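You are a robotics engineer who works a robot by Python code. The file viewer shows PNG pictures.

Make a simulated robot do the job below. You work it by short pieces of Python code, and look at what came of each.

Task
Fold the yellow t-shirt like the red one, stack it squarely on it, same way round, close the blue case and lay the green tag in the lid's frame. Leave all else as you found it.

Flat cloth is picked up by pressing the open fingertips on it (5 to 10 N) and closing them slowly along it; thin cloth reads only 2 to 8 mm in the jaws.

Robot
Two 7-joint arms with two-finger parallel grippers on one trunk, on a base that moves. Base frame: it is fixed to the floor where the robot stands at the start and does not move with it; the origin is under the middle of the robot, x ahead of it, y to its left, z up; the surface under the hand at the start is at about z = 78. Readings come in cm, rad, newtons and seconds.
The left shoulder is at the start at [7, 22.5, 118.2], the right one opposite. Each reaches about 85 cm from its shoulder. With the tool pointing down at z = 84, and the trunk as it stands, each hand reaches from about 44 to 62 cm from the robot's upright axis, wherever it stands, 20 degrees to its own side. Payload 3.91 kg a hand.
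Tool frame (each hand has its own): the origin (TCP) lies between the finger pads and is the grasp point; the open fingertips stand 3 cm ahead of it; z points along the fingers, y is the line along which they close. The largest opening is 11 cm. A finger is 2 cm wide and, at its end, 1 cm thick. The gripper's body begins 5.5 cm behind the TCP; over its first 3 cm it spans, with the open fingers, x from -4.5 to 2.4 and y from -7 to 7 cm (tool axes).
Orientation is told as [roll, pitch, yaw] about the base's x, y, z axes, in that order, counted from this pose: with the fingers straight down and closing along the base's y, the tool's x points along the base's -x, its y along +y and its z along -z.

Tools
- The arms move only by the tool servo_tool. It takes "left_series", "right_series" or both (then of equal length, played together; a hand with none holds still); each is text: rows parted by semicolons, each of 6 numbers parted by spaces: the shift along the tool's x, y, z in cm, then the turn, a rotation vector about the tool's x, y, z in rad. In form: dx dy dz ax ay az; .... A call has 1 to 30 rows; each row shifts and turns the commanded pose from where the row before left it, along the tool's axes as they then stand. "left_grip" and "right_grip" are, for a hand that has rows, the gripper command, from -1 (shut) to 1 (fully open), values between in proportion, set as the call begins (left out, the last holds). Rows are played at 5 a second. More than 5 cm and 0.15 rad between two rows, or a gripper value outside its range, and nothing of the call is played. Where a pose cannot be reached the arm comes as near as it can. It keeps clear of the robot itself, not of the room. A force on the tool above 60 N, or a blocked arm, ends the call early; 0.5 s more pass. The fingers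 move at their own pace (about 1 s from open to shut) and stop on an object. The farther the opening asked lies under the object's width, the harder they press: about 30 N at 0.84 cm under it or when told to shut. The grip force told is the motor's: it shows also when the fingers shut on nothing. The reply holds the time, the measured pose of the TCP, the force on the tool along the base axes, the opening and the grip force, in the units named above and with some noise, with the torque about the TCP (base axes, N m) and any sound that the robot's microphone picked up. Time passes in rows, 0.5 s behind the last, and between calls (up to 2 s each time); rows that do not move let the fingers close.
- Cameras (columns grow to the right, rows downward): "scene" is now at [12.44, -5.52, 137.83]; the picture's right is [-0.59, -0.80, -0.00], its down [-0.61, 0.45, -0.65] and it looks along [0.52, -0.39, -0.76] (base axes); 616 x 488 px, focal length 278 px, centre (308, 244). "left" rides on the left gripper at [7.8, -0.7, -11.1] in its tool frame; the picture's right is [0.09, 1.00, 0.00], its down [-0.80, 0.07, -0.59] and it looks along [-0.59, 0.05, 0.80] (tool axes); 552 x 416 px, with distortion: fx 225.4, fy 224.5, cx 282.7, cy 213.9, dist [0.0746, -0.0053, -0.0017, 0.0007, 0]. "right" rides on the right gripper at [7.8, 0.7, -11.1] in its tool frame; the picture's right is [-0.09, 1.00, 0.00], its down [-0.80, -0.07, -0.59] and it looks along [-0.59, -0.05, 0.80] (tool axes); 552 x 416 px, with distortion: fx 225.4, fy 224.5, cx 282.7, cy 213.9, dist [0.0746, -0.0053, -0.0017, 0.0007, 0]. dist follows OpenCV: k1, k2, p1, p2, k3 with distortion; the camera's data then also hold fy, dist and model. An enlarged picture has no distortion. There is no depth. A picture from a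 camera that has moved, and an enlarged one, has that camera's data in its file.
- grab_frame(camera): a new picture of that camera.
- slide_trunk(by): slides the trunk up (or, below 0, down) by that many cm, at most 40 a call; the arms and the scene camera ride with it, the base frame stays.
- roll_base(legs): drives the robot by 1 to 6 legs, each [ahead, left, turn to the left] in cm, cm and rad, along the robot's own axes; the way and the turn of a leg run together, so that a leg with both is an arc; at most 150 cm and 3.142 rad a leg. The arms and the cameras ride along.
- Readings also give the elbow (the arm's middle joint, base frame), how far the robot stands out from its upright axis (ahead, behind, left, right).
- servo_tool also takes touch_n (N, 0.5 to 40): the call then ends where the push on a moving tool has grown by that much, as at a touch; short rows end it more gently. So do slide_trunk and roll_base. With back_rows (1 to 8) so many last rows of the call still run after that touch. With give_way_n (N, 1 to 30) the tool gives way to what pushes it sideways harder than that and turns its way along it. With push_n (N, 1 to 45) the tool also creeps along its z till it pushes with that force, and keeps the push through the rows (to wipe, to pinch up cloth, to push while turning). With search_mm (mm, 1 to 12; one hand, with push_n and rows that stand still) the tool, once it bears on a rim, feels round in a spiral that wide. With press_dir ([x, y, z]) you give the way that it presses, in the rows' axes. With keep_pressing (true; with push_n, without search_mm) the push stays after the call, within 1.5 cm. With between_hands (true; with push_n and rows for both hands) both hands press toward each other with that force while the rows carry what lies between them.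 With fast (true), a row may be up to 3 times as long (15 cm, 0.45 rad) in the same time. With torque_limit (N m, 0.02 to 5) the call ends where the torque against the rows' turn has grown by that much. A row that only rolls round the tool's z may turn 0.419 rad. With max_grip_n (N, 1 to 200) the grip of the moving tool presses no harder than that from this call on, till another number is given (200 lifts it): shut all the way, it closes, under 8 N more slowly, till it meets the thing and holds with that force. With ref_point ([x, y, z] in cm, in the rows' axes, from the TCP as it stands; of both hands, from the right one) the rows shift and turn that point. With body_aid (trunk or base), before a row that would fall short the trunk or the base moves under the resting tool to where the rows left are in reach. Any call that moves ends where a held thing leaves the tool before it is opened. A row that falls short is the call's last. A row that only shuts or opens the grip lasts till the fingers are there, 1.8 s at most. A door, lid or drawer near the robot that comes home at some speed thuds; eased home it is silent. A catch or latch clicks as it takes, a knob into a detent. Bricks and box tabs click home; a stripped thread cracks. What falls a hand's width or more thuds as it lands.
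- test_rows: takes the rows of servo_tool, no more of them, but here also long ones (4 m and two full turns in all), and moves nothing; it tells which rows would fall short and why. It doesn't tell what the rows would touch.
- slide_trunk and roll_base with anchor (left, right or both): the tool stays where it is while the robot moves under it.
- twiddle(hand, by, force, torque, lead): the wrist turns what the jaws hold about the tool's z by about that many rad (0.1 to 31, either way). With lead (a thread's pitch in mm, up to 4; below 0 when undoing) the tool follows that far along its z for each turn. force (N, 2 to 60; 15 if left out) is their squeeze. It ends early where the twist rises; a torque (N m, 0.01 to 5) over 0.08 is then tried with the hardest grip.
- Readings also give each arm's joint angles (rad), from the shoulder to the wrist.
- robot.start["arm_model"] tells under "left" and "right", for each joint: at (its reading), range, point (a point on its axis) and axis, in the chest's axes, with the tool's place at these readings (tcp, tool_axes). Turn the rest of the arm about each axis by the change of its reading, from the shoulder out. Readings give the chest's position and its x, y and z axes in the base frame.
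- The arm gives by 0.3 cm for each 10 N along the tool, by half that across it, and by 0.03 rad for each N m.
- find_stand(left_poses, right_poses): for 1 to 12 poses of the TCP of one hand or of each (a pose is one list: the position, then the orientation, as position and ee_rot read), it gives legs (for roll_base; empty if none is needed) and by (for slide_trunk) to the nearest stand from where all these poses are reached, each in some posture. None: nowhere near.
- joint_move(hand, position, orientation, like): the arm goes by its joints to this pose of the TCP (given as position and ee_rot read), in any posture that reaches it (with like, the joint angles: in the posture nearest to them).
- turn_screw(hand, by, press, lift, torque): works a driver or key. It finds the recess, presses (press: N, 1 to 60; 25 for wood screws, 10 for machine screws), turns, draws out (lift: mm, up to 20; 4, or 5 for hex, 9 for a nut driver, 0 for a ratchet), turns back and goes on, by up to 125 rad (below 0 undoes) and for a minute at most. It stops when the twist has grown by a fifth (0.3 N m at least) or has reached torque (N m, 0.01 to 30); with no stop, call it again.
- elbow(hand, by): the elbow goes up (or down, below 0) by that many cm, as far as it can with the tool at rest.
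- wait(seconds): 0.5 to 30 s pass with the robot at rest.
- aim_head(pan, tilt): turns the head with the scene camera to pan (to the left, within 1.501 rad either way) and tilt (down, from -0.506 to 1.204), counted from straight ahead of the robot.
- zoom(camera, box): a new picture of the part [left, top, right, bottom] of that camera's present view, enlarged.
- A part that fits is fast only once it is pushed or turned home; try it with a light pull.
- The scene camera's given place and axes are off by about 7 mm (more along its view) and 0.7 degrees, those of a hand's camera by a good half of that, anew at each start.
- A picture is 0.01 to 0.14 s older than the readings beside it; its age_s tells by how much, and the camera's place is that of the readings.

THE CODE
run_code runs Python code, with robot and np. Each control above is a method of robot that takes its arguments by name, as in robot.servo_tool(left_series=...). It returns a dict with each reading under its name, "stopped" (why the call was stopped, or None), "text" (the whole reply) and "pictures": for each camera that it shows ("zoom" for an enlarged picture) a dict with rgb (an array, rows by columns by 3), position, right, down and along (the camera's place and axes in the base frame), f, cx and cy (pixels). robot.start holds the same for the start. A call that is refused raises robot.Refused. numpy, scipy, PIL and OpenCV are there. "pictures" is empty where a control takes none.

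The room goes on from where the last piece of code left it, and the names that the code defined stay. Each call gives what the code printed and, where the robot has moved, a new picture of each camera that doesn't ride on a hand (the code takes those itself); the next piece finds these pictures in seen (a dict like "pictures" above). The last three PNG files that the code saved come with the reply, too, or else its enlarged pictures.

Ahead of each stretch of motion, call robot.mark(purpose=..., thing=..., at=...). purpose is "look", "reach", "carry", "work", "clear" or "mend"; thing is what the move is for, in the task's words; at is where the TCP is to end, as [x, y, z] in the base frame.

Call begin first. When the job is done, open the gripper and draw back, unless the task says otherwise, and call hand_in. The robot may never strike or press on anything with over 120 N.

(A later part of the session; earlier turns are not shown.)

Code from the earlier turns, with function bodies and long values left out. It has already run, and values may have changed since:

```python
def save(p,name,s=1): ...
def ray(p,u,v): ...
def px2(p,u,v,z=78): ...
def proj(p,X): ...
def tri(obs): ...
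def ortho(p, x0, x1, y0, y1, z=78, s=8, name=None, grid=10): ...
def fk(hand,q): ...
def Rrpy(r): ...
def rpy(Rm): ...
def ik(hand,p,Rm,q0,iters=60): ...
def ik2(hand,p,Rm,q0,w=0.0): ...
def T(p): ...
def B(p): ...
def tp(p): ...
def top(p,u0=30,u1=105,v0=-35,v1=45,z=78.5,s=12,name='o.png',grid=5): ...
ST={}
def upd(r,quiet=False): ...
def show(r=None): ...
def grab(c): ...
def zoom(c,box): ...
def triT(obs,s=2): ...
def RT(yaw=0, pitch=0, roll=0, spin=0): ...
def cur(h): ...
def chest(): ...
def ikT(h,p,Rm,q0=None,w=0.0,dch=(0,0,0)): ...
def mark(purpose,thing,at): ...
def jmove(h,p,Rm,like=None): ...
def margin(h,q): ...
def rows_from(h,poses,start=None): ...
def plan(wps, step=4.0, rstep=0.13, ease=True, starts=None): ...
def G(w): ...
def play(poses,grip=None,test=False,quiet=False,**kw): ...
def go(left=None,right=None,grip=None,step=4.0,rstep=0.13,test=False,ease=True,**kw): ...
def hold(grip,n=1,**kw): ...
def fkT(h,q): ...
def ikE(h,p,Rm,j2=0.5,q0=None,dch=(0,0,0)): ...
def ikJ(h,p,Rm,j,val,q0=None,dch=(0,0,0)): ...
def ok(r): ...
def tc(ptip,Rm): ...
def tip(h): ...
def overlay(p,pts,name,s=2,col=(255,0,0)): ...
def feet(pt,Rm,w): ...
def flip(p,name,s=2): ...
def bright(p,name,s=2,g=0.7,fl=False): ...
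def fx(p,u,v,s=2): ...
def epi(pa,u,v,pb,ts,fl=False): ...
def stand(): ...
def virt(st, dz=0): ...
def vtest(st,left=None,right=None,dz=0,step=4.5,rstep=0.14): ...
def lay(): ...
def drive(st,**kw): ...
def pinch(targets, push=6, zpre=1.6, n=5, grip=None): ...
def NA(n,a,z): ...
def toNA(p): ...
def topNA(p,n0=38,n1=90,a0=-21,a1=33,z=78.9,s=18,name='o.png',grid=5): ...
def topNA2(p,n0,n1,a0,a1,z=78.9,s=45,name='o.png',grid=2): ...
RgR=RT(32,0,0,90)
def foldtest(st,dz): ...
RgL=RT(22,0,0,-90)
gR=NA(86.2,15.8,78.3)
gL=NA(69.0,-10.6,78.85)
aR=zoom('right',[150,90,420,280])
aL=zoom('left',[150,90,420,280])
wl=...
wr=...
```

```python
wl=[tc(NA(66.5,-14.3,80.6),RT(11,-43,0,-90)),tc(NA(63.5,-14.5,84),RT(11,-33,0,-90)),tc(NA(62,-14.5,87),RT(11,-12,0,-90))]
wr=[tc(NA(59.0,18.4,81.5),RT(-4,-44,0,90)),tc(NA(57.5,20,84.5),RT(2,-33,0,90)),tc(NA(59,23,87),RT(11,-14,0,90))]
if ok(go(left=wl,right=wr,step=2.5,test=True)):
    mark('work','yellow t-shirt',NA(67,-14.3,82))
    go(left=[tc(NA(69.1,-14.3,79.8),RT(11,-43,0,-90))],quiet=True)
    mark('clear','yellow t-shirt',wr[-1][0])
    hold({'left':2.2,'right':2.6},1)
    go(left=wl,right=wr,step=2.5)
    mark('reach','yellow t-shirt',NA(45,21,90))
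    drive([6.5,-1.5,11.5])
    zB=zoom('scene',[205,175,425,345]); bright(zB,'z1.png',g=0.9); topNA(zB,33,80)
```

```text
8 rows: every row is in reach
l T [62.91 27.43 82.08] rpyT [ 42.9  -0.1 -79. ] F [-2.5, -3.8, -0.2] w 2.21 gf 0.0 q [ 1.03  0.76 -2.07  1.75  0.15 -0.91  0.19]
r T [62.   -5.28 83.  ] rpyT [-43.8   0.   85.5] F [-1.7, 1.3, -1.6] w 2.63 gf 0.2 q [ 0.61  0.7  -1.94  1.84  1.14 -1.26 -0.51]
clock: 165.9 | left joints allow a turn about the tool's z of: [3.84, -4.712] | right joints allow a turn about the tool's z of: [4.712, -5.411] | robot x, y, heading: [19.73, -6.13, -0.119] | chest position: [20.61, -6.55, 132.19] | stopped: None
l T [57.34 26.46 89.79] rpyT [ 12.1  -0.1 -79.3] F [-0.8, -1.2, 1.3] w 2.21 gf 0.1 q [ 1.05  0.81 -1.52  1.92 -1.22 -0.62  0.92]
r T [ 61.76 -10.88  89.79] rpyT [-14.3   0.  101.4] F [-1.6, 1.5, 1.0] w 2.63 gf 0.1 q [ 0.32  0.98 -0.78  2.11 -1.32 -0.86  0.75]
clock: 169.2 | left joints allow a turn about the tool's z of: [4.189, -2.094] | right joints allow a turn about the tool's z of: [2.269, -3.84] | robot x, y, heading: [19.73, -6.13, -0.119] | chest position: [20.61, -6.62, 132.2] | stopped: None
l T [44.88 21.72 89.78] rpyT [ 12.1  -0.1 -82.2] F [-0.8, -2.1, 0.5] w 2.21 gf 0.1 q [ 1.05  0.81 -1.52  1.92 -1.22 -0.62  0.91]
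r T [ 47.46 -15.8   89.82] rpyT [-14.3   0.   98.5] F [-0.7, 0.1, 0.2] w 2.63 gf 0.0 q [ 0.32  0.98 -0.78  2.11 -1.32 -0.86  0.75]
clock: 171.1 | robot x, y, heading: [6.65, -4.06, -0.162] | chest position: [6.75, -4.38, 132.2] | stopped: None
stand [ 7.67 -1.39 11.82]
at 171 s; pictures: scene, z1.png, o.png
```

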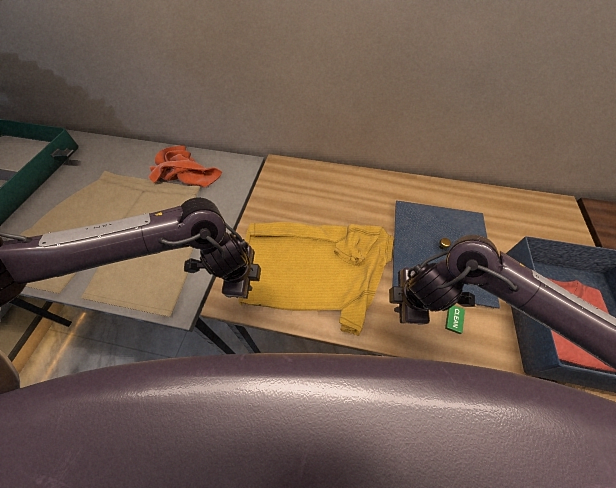

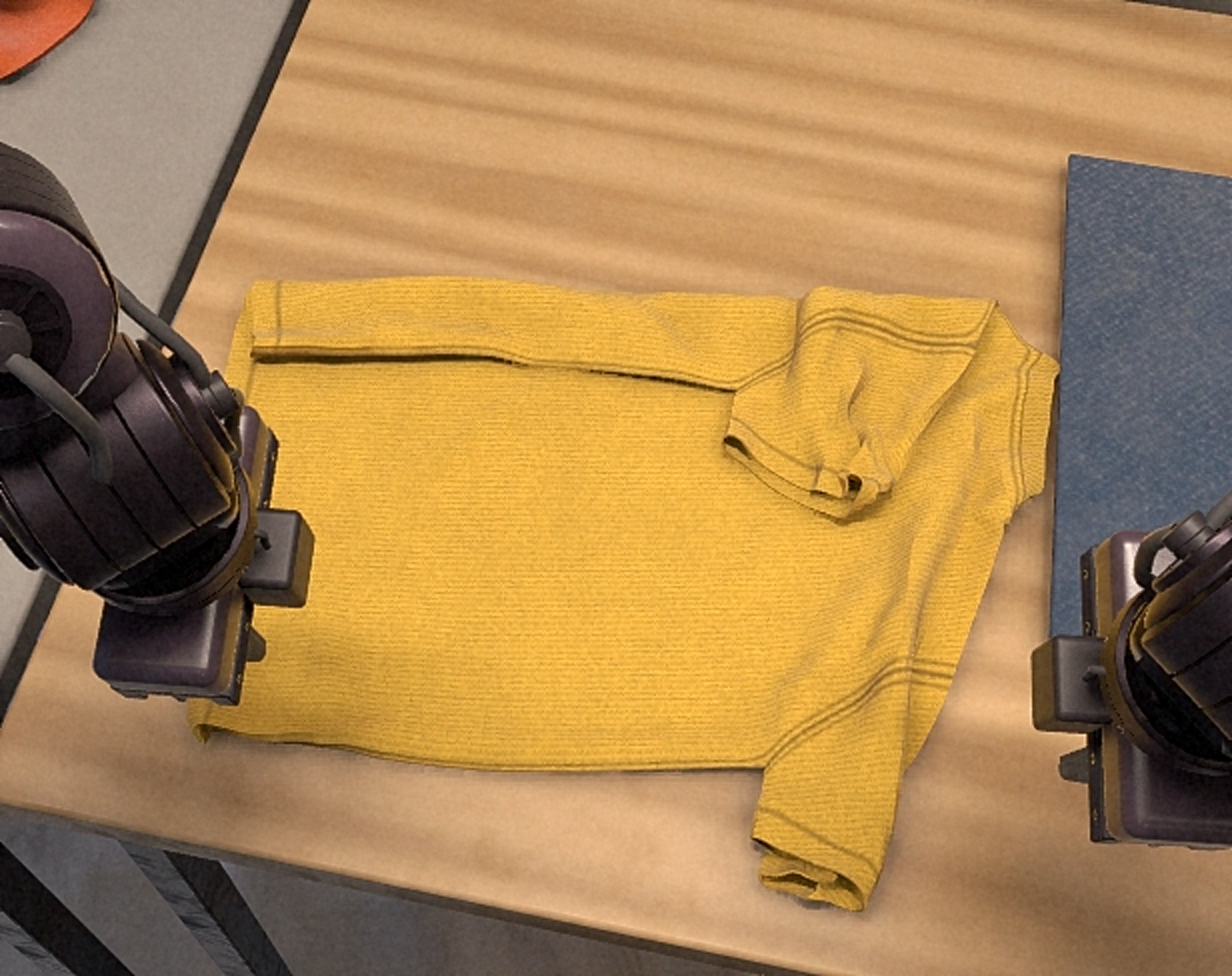

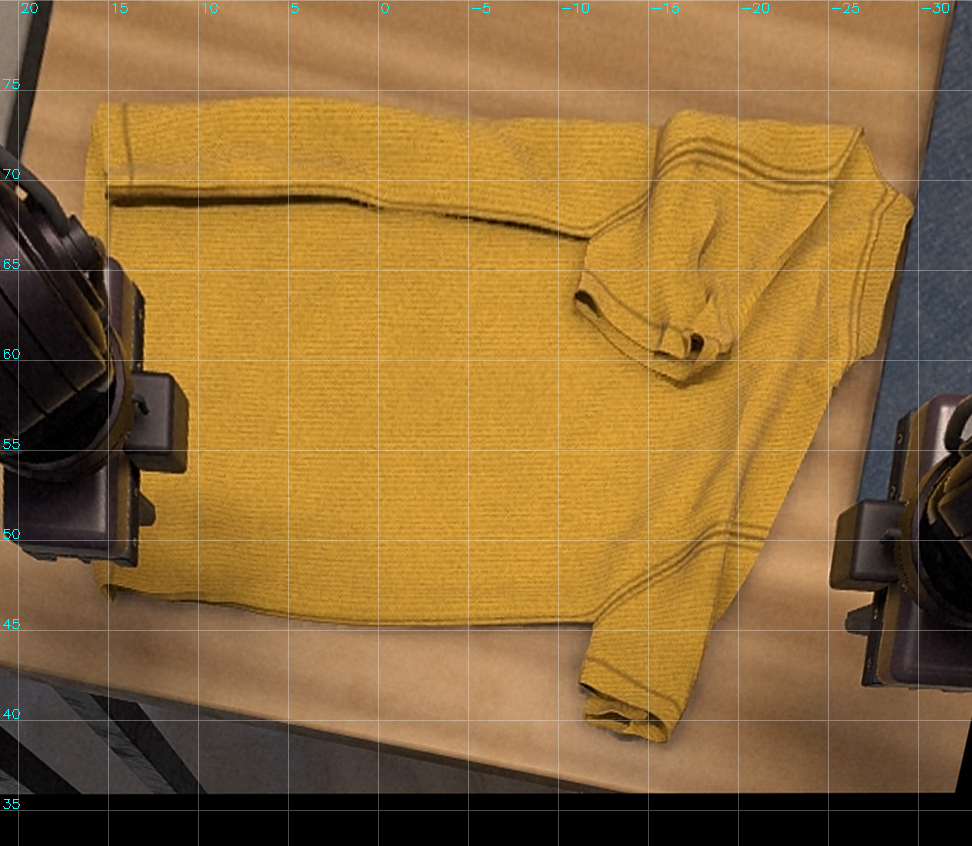

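```python
gS=NA(49.4,22.0,78.3); RgS=RT(-10,-12,0,0)
gL=NA(47.9,-13.2,78.3); RgL=RT(9,0,0,-90)
wl=[tc(gL+[0,0,6],RT(10,-6,0,-90)),tc(gL+[0,0,4],RgL)]
wr=[tc(NA(48,22.5,85),RT(0,-14,0,45)),tc(gS+[0,0,3.5],RgS)]
if ok(go(left=wl,right=wr,test=True)):
    mark('reach','yellow t-shirt',wr[-1][0])
    go(left=wl,right=wr,grip={'left':4.4,'right':3.8})
    aR=zoom('right',[150,40,420,250]); overlay(aR,feet(gS+[0,0,0.4],RgS,3.8),'z2.png')
    aL=zoom('left',[150,60,420,250]); overlay(aL,feet(gL+[0,0,0.4],RgL,4.4),'z1.png')
```

```text
16 rows: every row is in reach
l T [44.27 22.46 85.32] rpyT [  0.2  -0.1 -80.7] F [-1.6, -1.6, 0.9] w 4.42 gf 0.0 q [ 1.01  0.72 -1.53  1.69 -1.26 -0.45  0.85]
r T [ 52.08 -11.73  84.76] rpyT [ -0.2 -11.9  -9.9] F [-1.1, 0.5, -0.7] w 3.82 gf 0.1 q [ 0.48  0.71 -0.91  1.75 -1.34 -0.95  2.56]
clock: 175.5 | left joints allow a turn about the tool's z of: [4.189, -2.269] | right joints allow a turn about the tool's z of: [3.84, -6.283] | robot x, y, heading: [6.65, -4.06, -0.162] | chest position: [6.89, -4.37, 132.22] | stopped: None
at 176 s; pictures: scene, z2.png, z1.png
```

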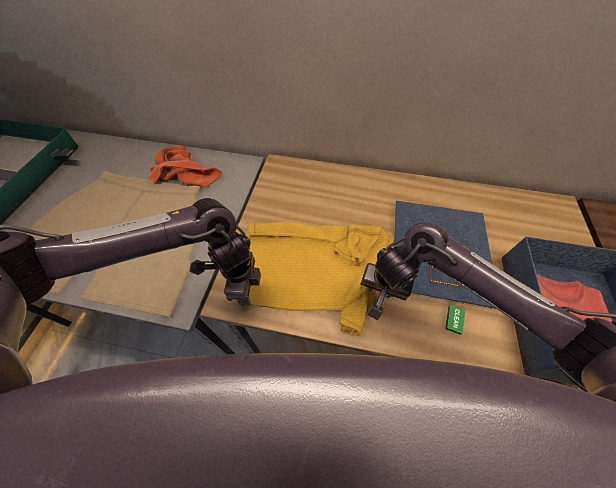

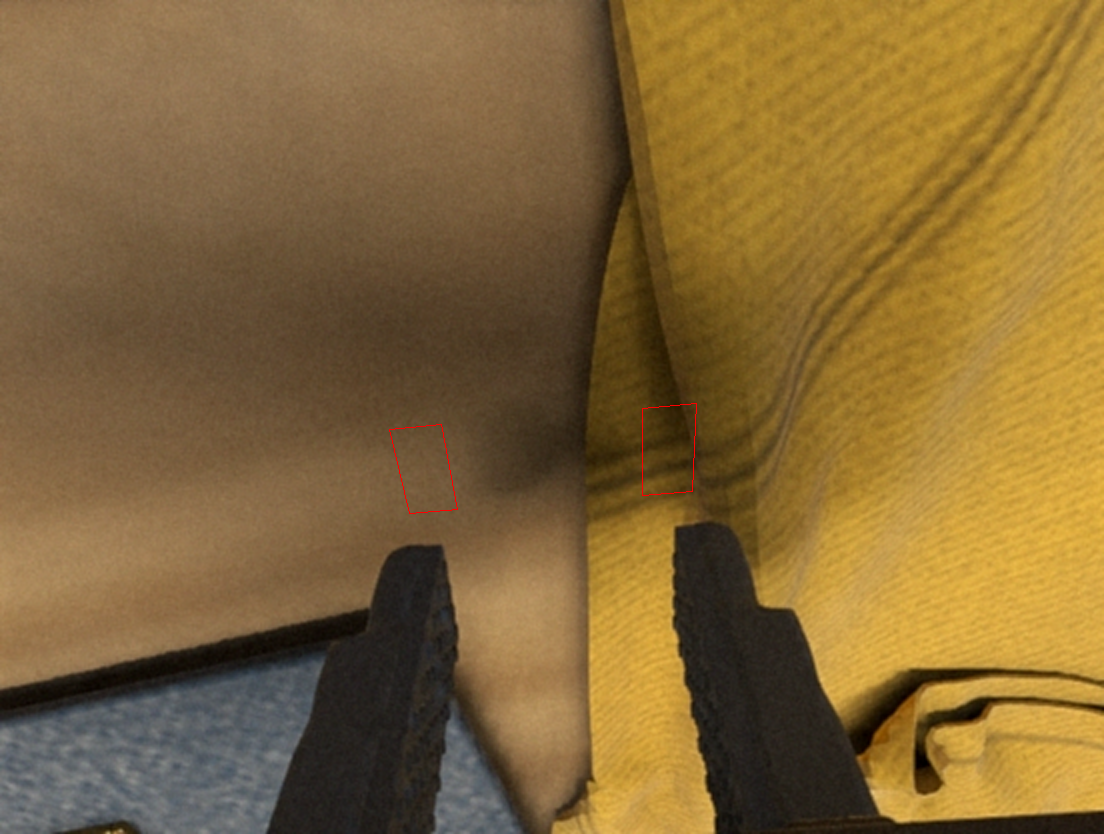

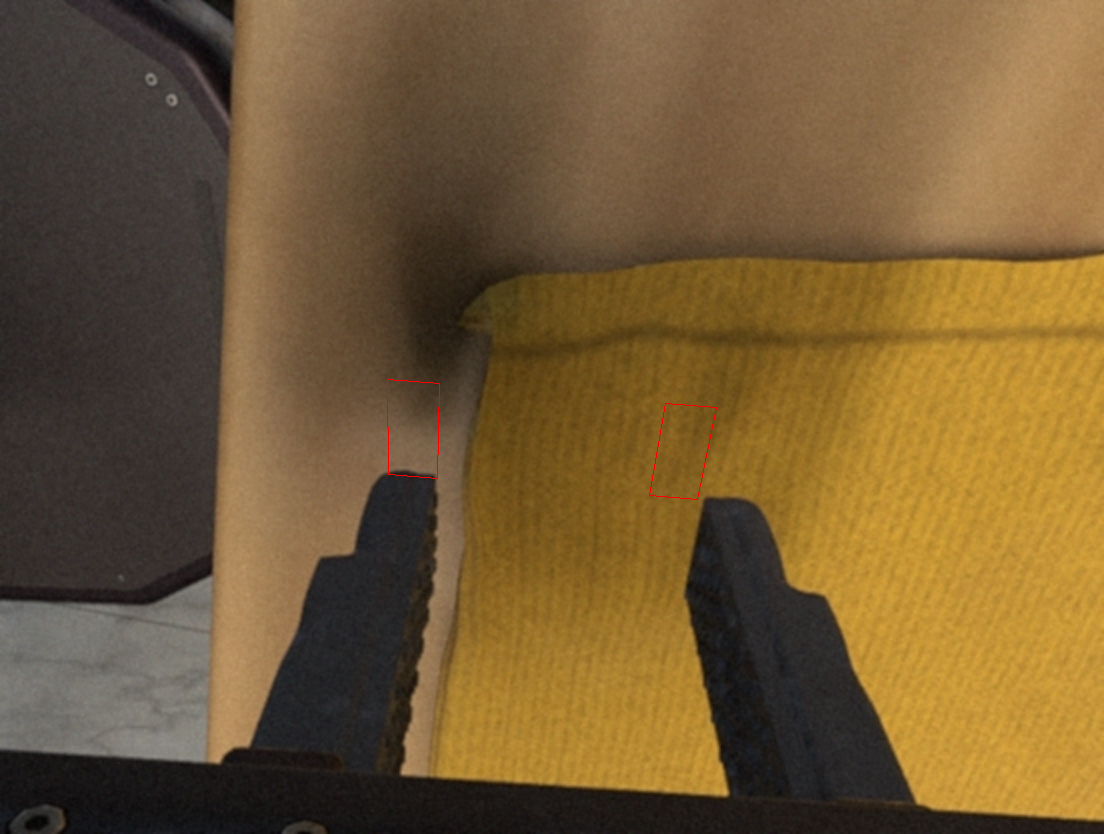

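```python
gS=NA(49.8,21.7,78.3); gL=NA(47.4,-14.0,78.3)
def pinch2(t,push=5,n=5):
    go(**{h:[tc(np.array(p)+[0,0,0.45],Rm)] for h,(p,Rm) in t.items()},step=1.2,quiet=True)
    upd(robot.servo_tool(**{h+'_series':'0 0 0 0 0 0; 0 0 0 0 0 0' for h in t},push_n=push),True)
    print('down',{h:(toNA(tip(h)),ST[h+'_wrist_force']) for h in t})
    hold({h:0 for h in t},n,push_n=push,max_grip_n=30)
    print('tips',{h:toNA(tip(h)) for h in t})
mark('work','yellow t-shirt',gS+[0,0,3])
pinch2({'left':(gL,RgL),'right':(gS,RgS)})
aR=zoom('right',[150,90,420,280]); bright(aR,'z2.png',g=0.9)
aL=zoom('left',[150,90,420,280]); bright(aL,'z1.png',g=0.9)
```

```text
down {'left': (array([ 47.33, -14.05,  78.44]), [0.4, -1.5, 1.4]), 'right': (array([49.78, 21.64, 78.63]), [-1.3, -0.2, 1.5])}
l T [43.6 23.2 81.4] rpyT [ -0.1   0.  -81.3] F [-0.3, -1.0, 4.8] w 0.29 gf 29.6 q [ 0.95  0.71 -1.57  1.6  -1.16 -0.47  0.74]
r T [ 52.53 -11.14  81.44] rpyT [  0.  -12.3  -9.8] F [-1.7, 1.3, 4.9] w 0.13 gf 30.0 q [ 0.46  0.69 -0.97  1.66 -1.14 -0.95  2.4 ]
clock: 180.4 | left joints allow a turn about the tool's z of: [4.189, -2.443] | right joints allow a turn about the tool's z of: [3.491, -6.109] | robot x, y, heading: [6.65, -4.06, -0.162] | chest position: [6.77, -4.33, 132.23] | stopped: None
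tips {'left': array([ 47.35, -14.04,  78.4 ]), 'right': array([49.85, 21.62, 78.51])}
at 180 s; pictures: scene, z2.png, z1.png
```

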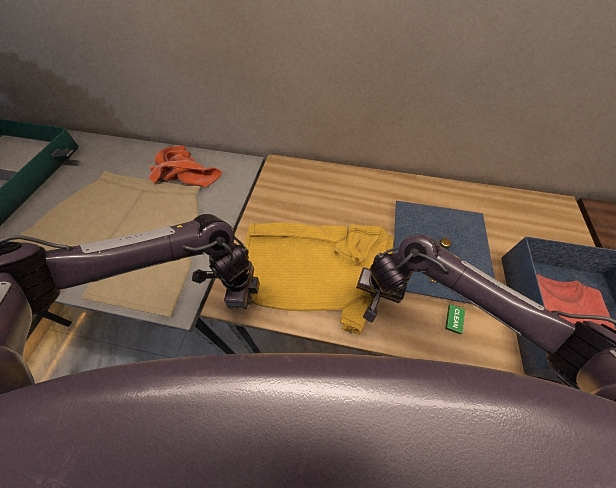

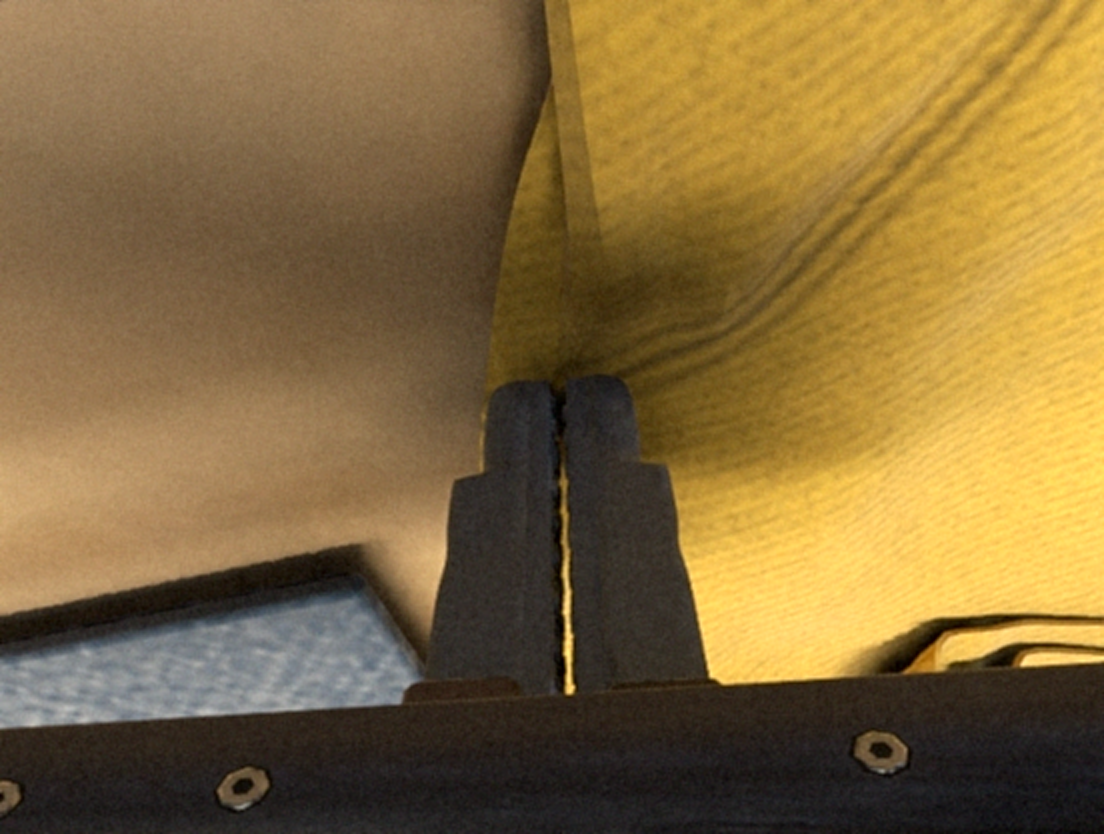

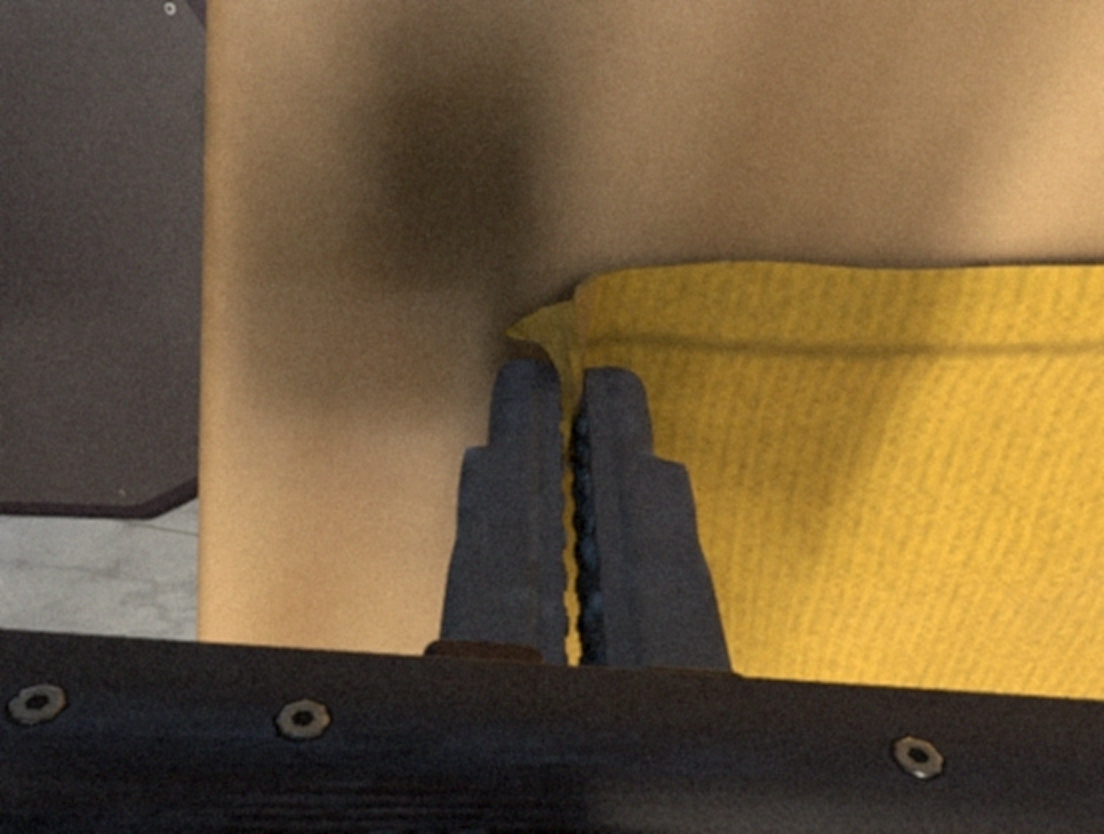

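```python
mark('mend','yellow t-shirt',NA(52,22.6,84.5))
go(right=[tc(NA(49.9,21.8,80.0),RgS),tc(NA(51.5,22.8,82),RgS)],grip={'right':1.6},step=1.5)
aR=zoom('right',[120,40,450,260]); bright(aR,'z2.png',g=0.9,fl=True)
topNA2(aR,42,62,12,32,78.8,45,'o2.png');
```

```text
l T [43.6  23.19 81.4 ] rpyT [ -0.2   0.  -81.3] F [-0.4, -0.9, 4.6] w 0.29 gf 30.1 q [ 0.95  0.71 -1.57  1.61 -1.16 -0.47  0.74]
r T [ 54.38 -12.04  84.78] rpyT [ -0.2 -11.7 -10.2] F [-1.0, -0.4, 0.2] w 1.64 gf 0.0 q [ 0.51  0.69 -0.89  1.68 -1.33 -0.93  2.5 ]
clock: 181.7 | right joints allow a turn about the tool's z of: [3.665, -6.109] | robot x, y, heading: [6.65, -4.06, -0.162] | chest position: [6.84, -4.37, 132.22] | stopped: None
at 182 s; pictures: scene, z2.png, o2.png
```

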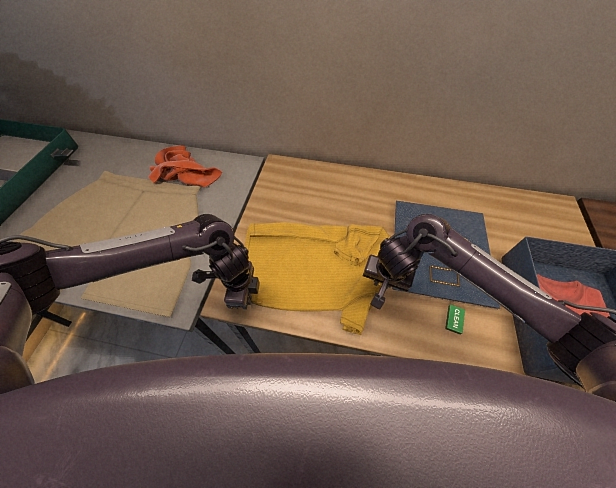

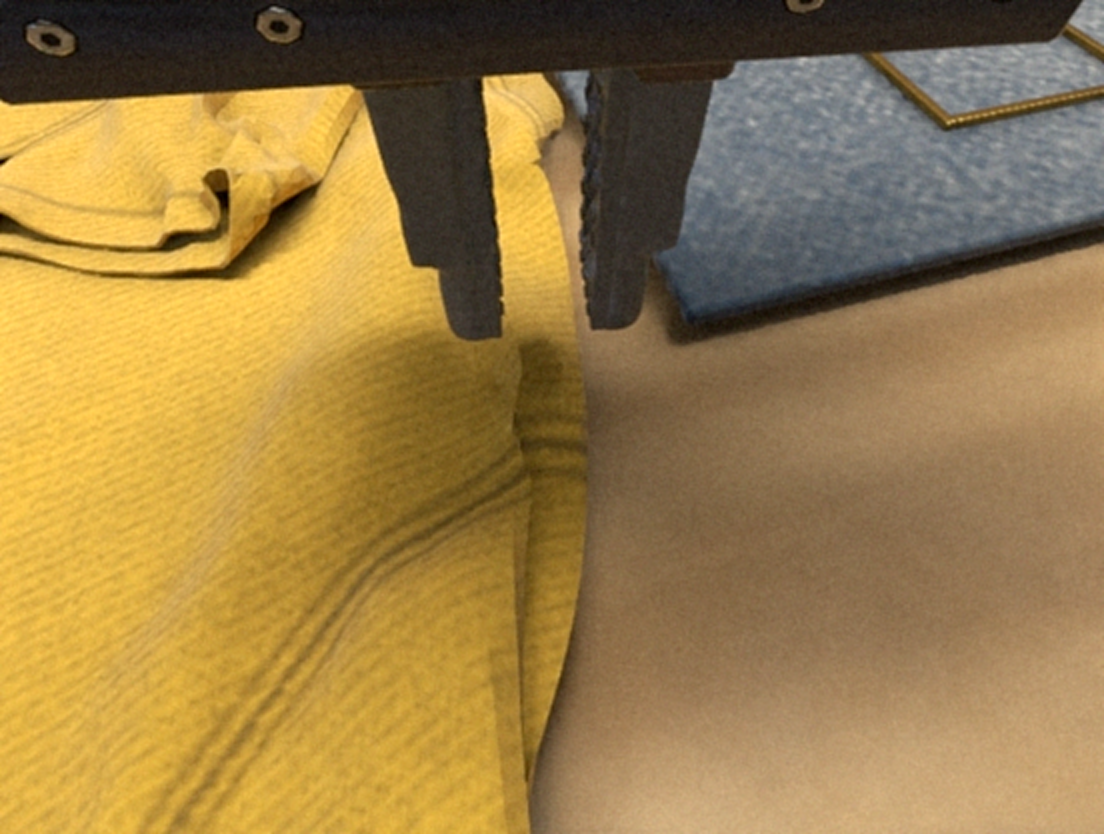

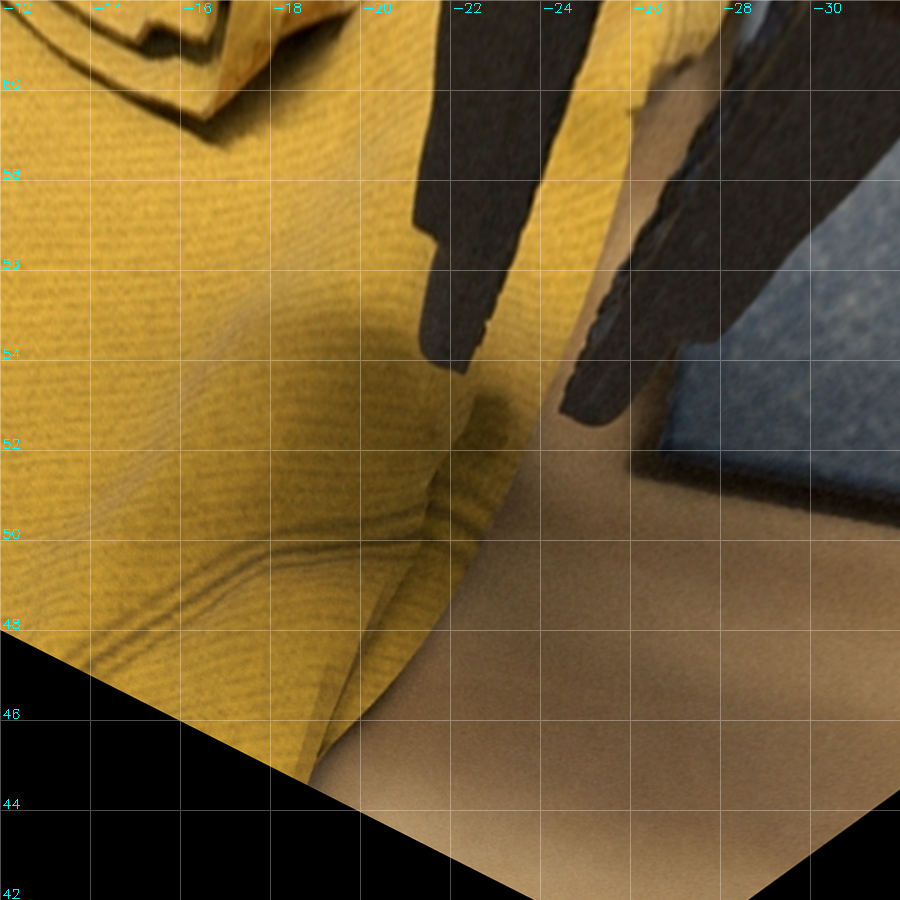

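```python
gR=NA(40.7,15.0,78.3); RgR=RT(-3,0,0,90)
wr=[tc(NA(46,19,84),RT(-5,-8,0,45)),tc(gR+[0,0,4.5],RgR)]
if ok(go(right=wr+[tc(gR,RgR)],test=True)):
    mark('reach','yellow t-shirt',wr[-1][0])
    go(right=wr,grip={'right':5.0})
    aR=zoom('right',[150,40,420,250]); overlay(aR,feet(gR+[0,0,0.5],RgR,5.0),'z2.png')
```

```text
16 rows: every row is in reach
l T [43.61 23.2  81.4 ] rpyT [ -0.1   0.  -81.3] F [-0.4, -1.6, 5.4] w 0.29 gf 30.1 q [ 0.95  0.71 -1.56  1.61 -1.16 -0.47  0.74]
r T [42.85 -6.6  85.79] rpyT [-0.3 -0.4 86.9] F [-1.2, 0.4, 0.6] w 5.02 gf 0.0 q [ 1.    0.68 -1.63  1.9  -1.29 -0.55  1.41]
clock: 185.2 | right joints allow a turn about the tool's z of: [1.571, -4.712] | robot x, y, heading: [6.65, -4.06, -0.162] | chest position: [6.84, -4.35, 132.13] | stopped: None
at 185 s; pictures: scene, z2.png
```

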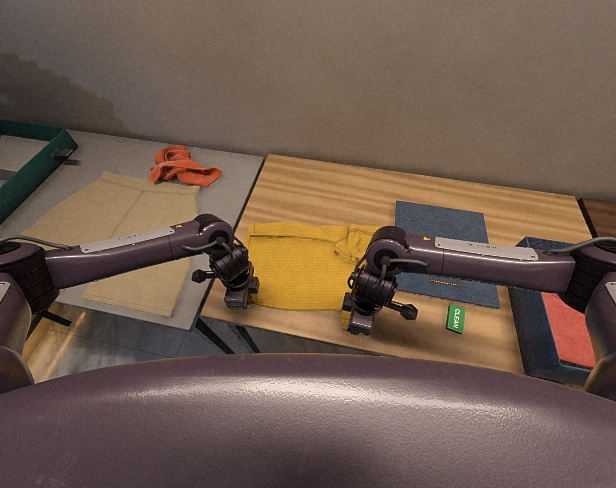

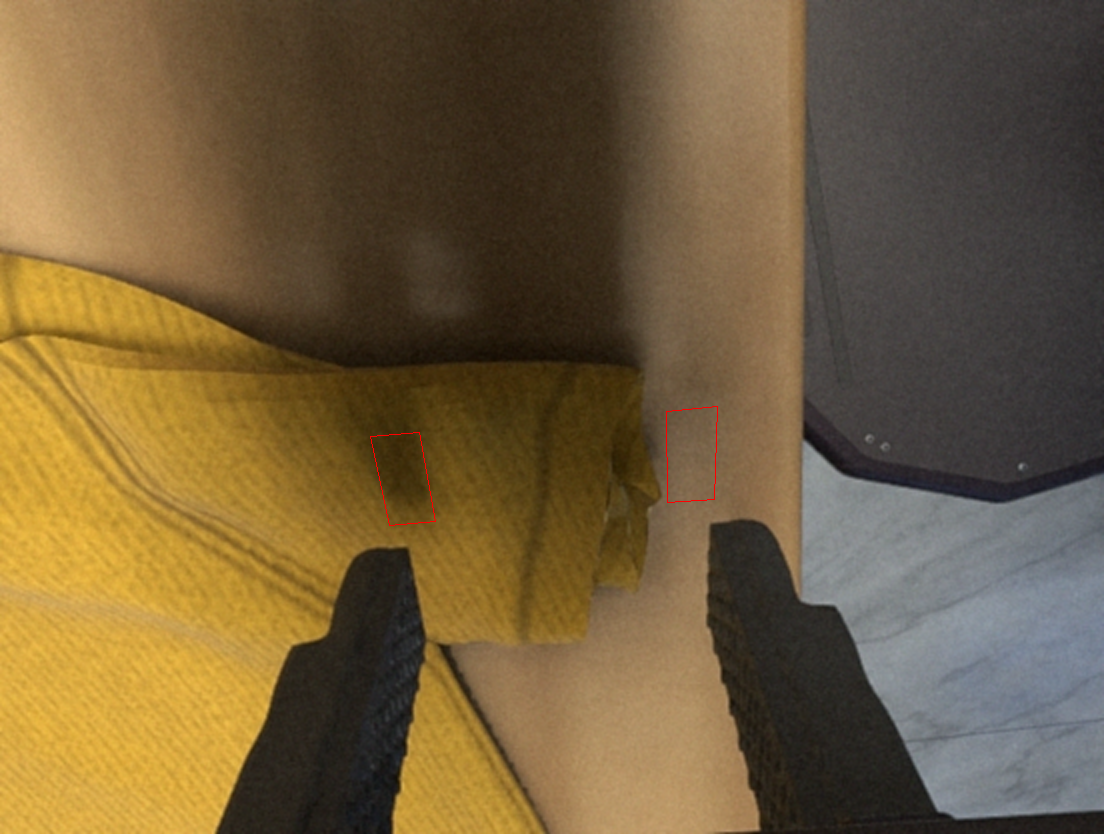

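```python
gR=NA(40.1,15.2,78.3)
mark('work','yellow t-shirt',gR+[0,0,3])
pinch2({'right':(gR,RgR)})
aR=zoom('right',[150,90,420,280]); bright(aR,'z2.png',g=0.9)
def nearfold(lb):
    wl=[tc(NA(49.2,-14.2,82.6),RT(10,0,0,-90)),tc(NA(54.4,-14.3,85.0),RT(11,lb*.3,0,-90)),tc(NA(58.3,-14.3,83.0),RT(11,lb*.7,0,-90)),tc(NA(59.6,-14.3,79.9),RT(11,lb,0,-90))]
    wr=[tc(NA(44.0,15.8,87.5),RT(2,-8,0,90)),tc(NA(54.4,16.4,91.8),RT(11,-4,0,90)),tc(NA(63.3,16.6,87.5),RT(20,lb*.5,0,90)),tc(NA(66.6,16.6,81.6),RT(24,lb,0,90))]
    return wl,wr
for lb in (35,25,15,0):
    print(lb,end=' '); go(*nearfold(lb),step=2.2,test=True)
```

```text
down {'right': (array([40.1 , 15.15, 78.68]), [-0.2, 1.9, 1.6])}
l T [43.61 23.21 81.4 ] rpyT [ -0.1  -0.1 -81.3] F [-0.5, -1.9, 5.6] w 0.29 gf 30.0 q [ 0.95  0.71 -1.56  1.61 -1.16 -0.47  0.74]
r T [42.38 -6.84 81.48] rpyT [ 0.2  0.2 86.9] F [-0.3, 2.0, 4.8] w 0.52 gf 7.0 q [ 0.94  0.65 -1.67  1.79 -1.18 -0.59  1.3 ]
clock: 193.3 | right joints allow a turn about the tool's z of: [1.92, -4.712] | robot x, y, heading: [6.65, -4.06, -0.162] | chest position: [6.83, -4.32, 132.13] | stopped: None
tips {'right': array([40.16, 15.16, 78.48])}
35 19 rows: left hand would fall short: row 16, 17, 18, 19 (row 16: joint 3 at its end (1 is at the shoulder); short by 1.0 cm and 0.052 rad; the last pose is in reach with the trunk moved by -5.0 cm; with body_aid the robot looks for a place from which the rows are in reach)
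right hand would fall short: row 16, 17, 18, 19 (row 16: joint 3 at its end (1 is at the shoulder); short by 2.0 cm and 0.087 rad; no clear posture reaches the last pose from here; it does with the base 20.0 cm ahead and 0.0 to the left; with body_aid the robot looks for a place from which the rows are in reach)
25 19 rows: left hand would fall short: row 18, 19 (row 18: joint 3 at its end (1 is at the shoulder); short by 1.2 cm and 0.035 rad; another posture of the arm reaches the last pose; with body_aid the robot looks for a place from which the rows are in reach)
right hand would fall short: row 16, 17, 18, 19 (row 16: joint 3 at its end (1 is at the shoulder); short by 0.4 cm and 0.017 rad; the last pose is in reach with the trunk moved by -10.0 cm; with body_aid the robot looks for a place from which the rows are in reach)
15 19 rows: right hand would fall short: row 18, 19 (row 18: joint 3 at its end (1 is at the shoulder); short by 2.2 cm and 0.035 rad; another posture of the arm reaches the last pose; with body_aid the robot looks for a place from which the rows are in reach)
0 19 rows: every row is in reach
at 193 s; pictures: scene, z2.png
```

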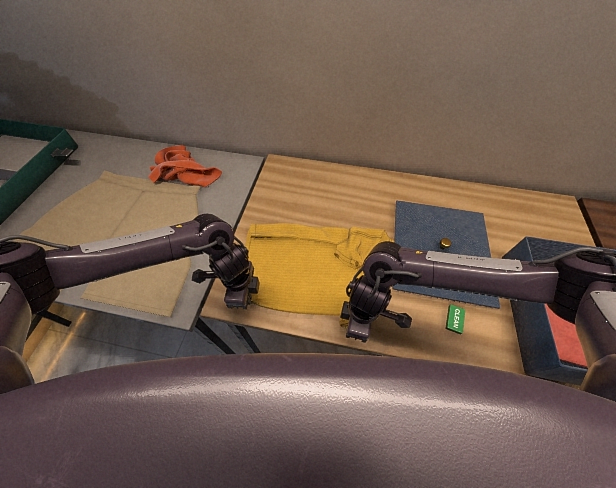

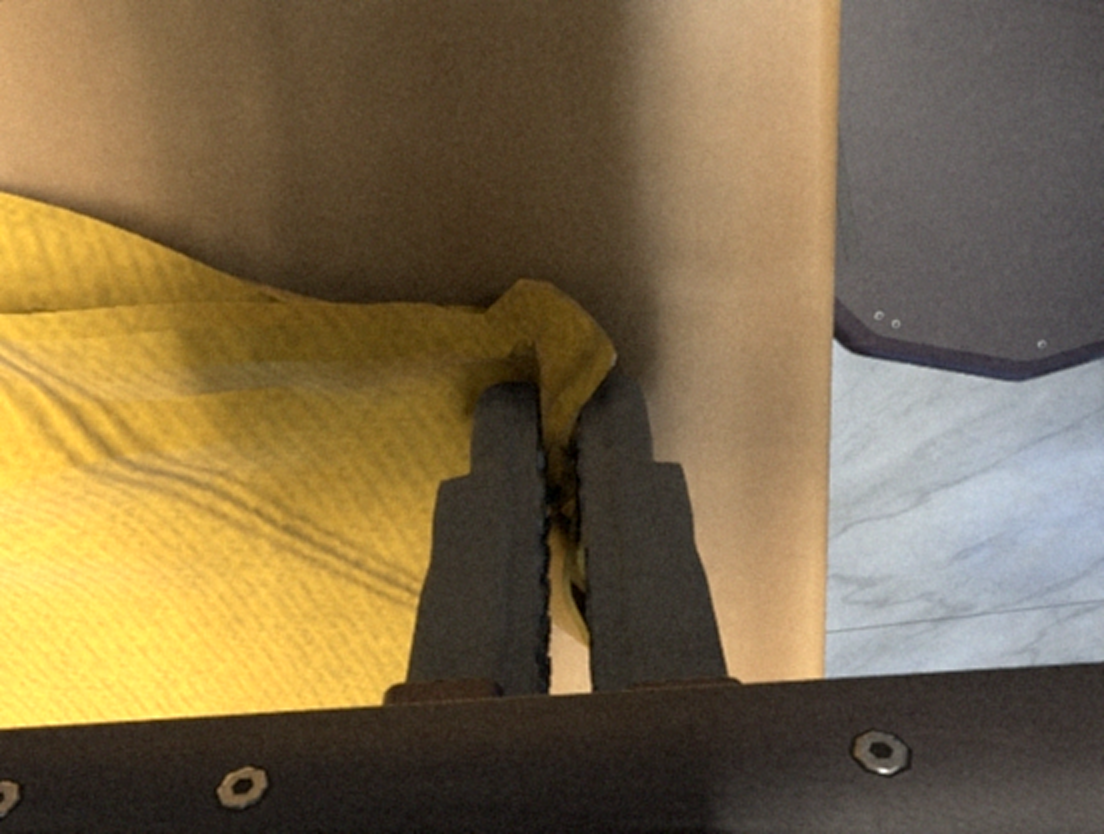

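```python
zB=zoom('scene',[205,175,425,345]); topNA(zB,33,80)
print(toNA(tip('left')),toNA(tip('right')))
```

```text
[ 47.35 -14.04  78.4 ] [40.16 15.16 78.48]
at 193 s; pictures: o.png
```

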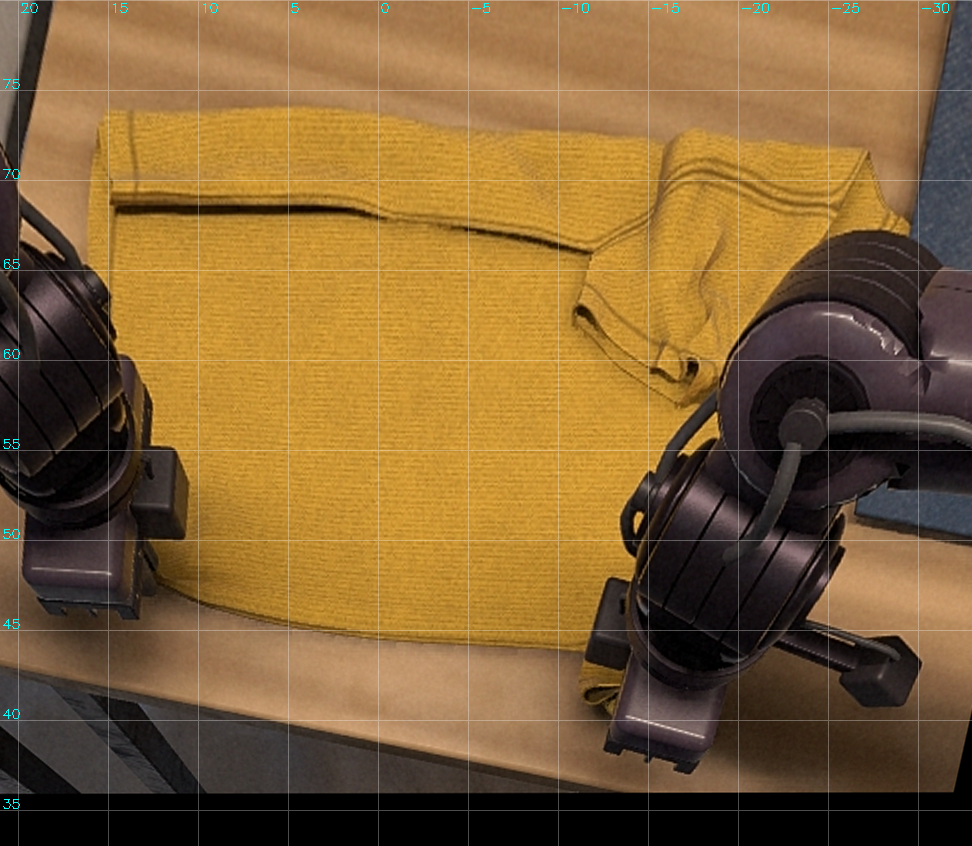

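```python
def nearfold(ll,lr):
    wl=[tc(NA(49.4,-14.2,82.4),RT(10,0,0,-90)),tc(NA(54.5,-14.3,84.6),RT(11,ll*.3,0,-90)),tc(NA(59.3,-14.3,82.8),RT(11,ll*.7,0,-90)),tc(NA(61.3,-14.3,79.8),RT(11,ll,0,-90))]
    wr=[tc(NA(43.8,15.8,86.6),RT(2,-8,0,90)),tc(NA(53.0,16.4,90.2),RT(10,-5,0,90)),tc(NA(62.0,16.6,86.6),RT(18,lr*.5,0,90)),tc(NA(65.6,16.6,81.4),RT(22,lr,0,90))]
    return wl,wr
for ll,lr in ((18,10),(15,6),(10,3),(0,0)):
    if ok(go(*nearfold(ll,lr),step=2.2,test=True)): break
print(ll,lr); wl,wr=nearfold(ll,lr)
mark('work','yellow t-shirt',wr[-1][0])
go(wl,wr,step=2.2,grip={'right':0},max_grip_n=30)
zB=zoom('scene',[205,175,425,345]); bright(zB,'z1.png',g=0.9); topNA(zB,40,80)
aL=grab('left'); bright(aL,'l.png',g=0.9,fl=True)
```

```text
18 rows: left hand would fall short: row 18 (row 18: joint 3 at its end (1 is at the shoulder); short by 0.5 cm and 0.017 rad; another posture of the arm reaches the last pose; with body_aid the robot looks for a place from which the rows are in reach)
right hand would fall short: row 18 (row 18: joint 3 at its end (1 is at the shoulder); short by 0.5 cm and 0.0 rad; another posture of the arm reaches the last pose; with body_aid the robot looks for a place from which the rows are in reach)
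18 rows: every row is in reach
15 6
l T [58.35 26.39 82.32] rpyT [-15.1   0.4 -78.8] F [0.5, -2.9, 2.1] w 0.29 gf 29.6 q [ 1.21 -0.08 -2.37  0.25 -1.2   0.72  0.51]
r T [68.26 -2.84 84.08] rpyT [  6.   -0.2 112.2] F [-1.7, -0.1, 1.4] w 0.52 gf 6.3 q [ 1.24 -0.11 -2.13  0.25 -1.19  0.42  0.32]
clock: 197.7 | left joints allow a turn about the tool's z of: [3.84, -2.443] | right joints allow a turn about the tool's z of: [2.618, -3.84] | robot x, y, heading: [6.65, -4.06, -0.162] | chest position: [7.12, -4.42, 132.21] | stopped: None
at 198 s; pictures: scene, z1.png, o.png, l.png
```

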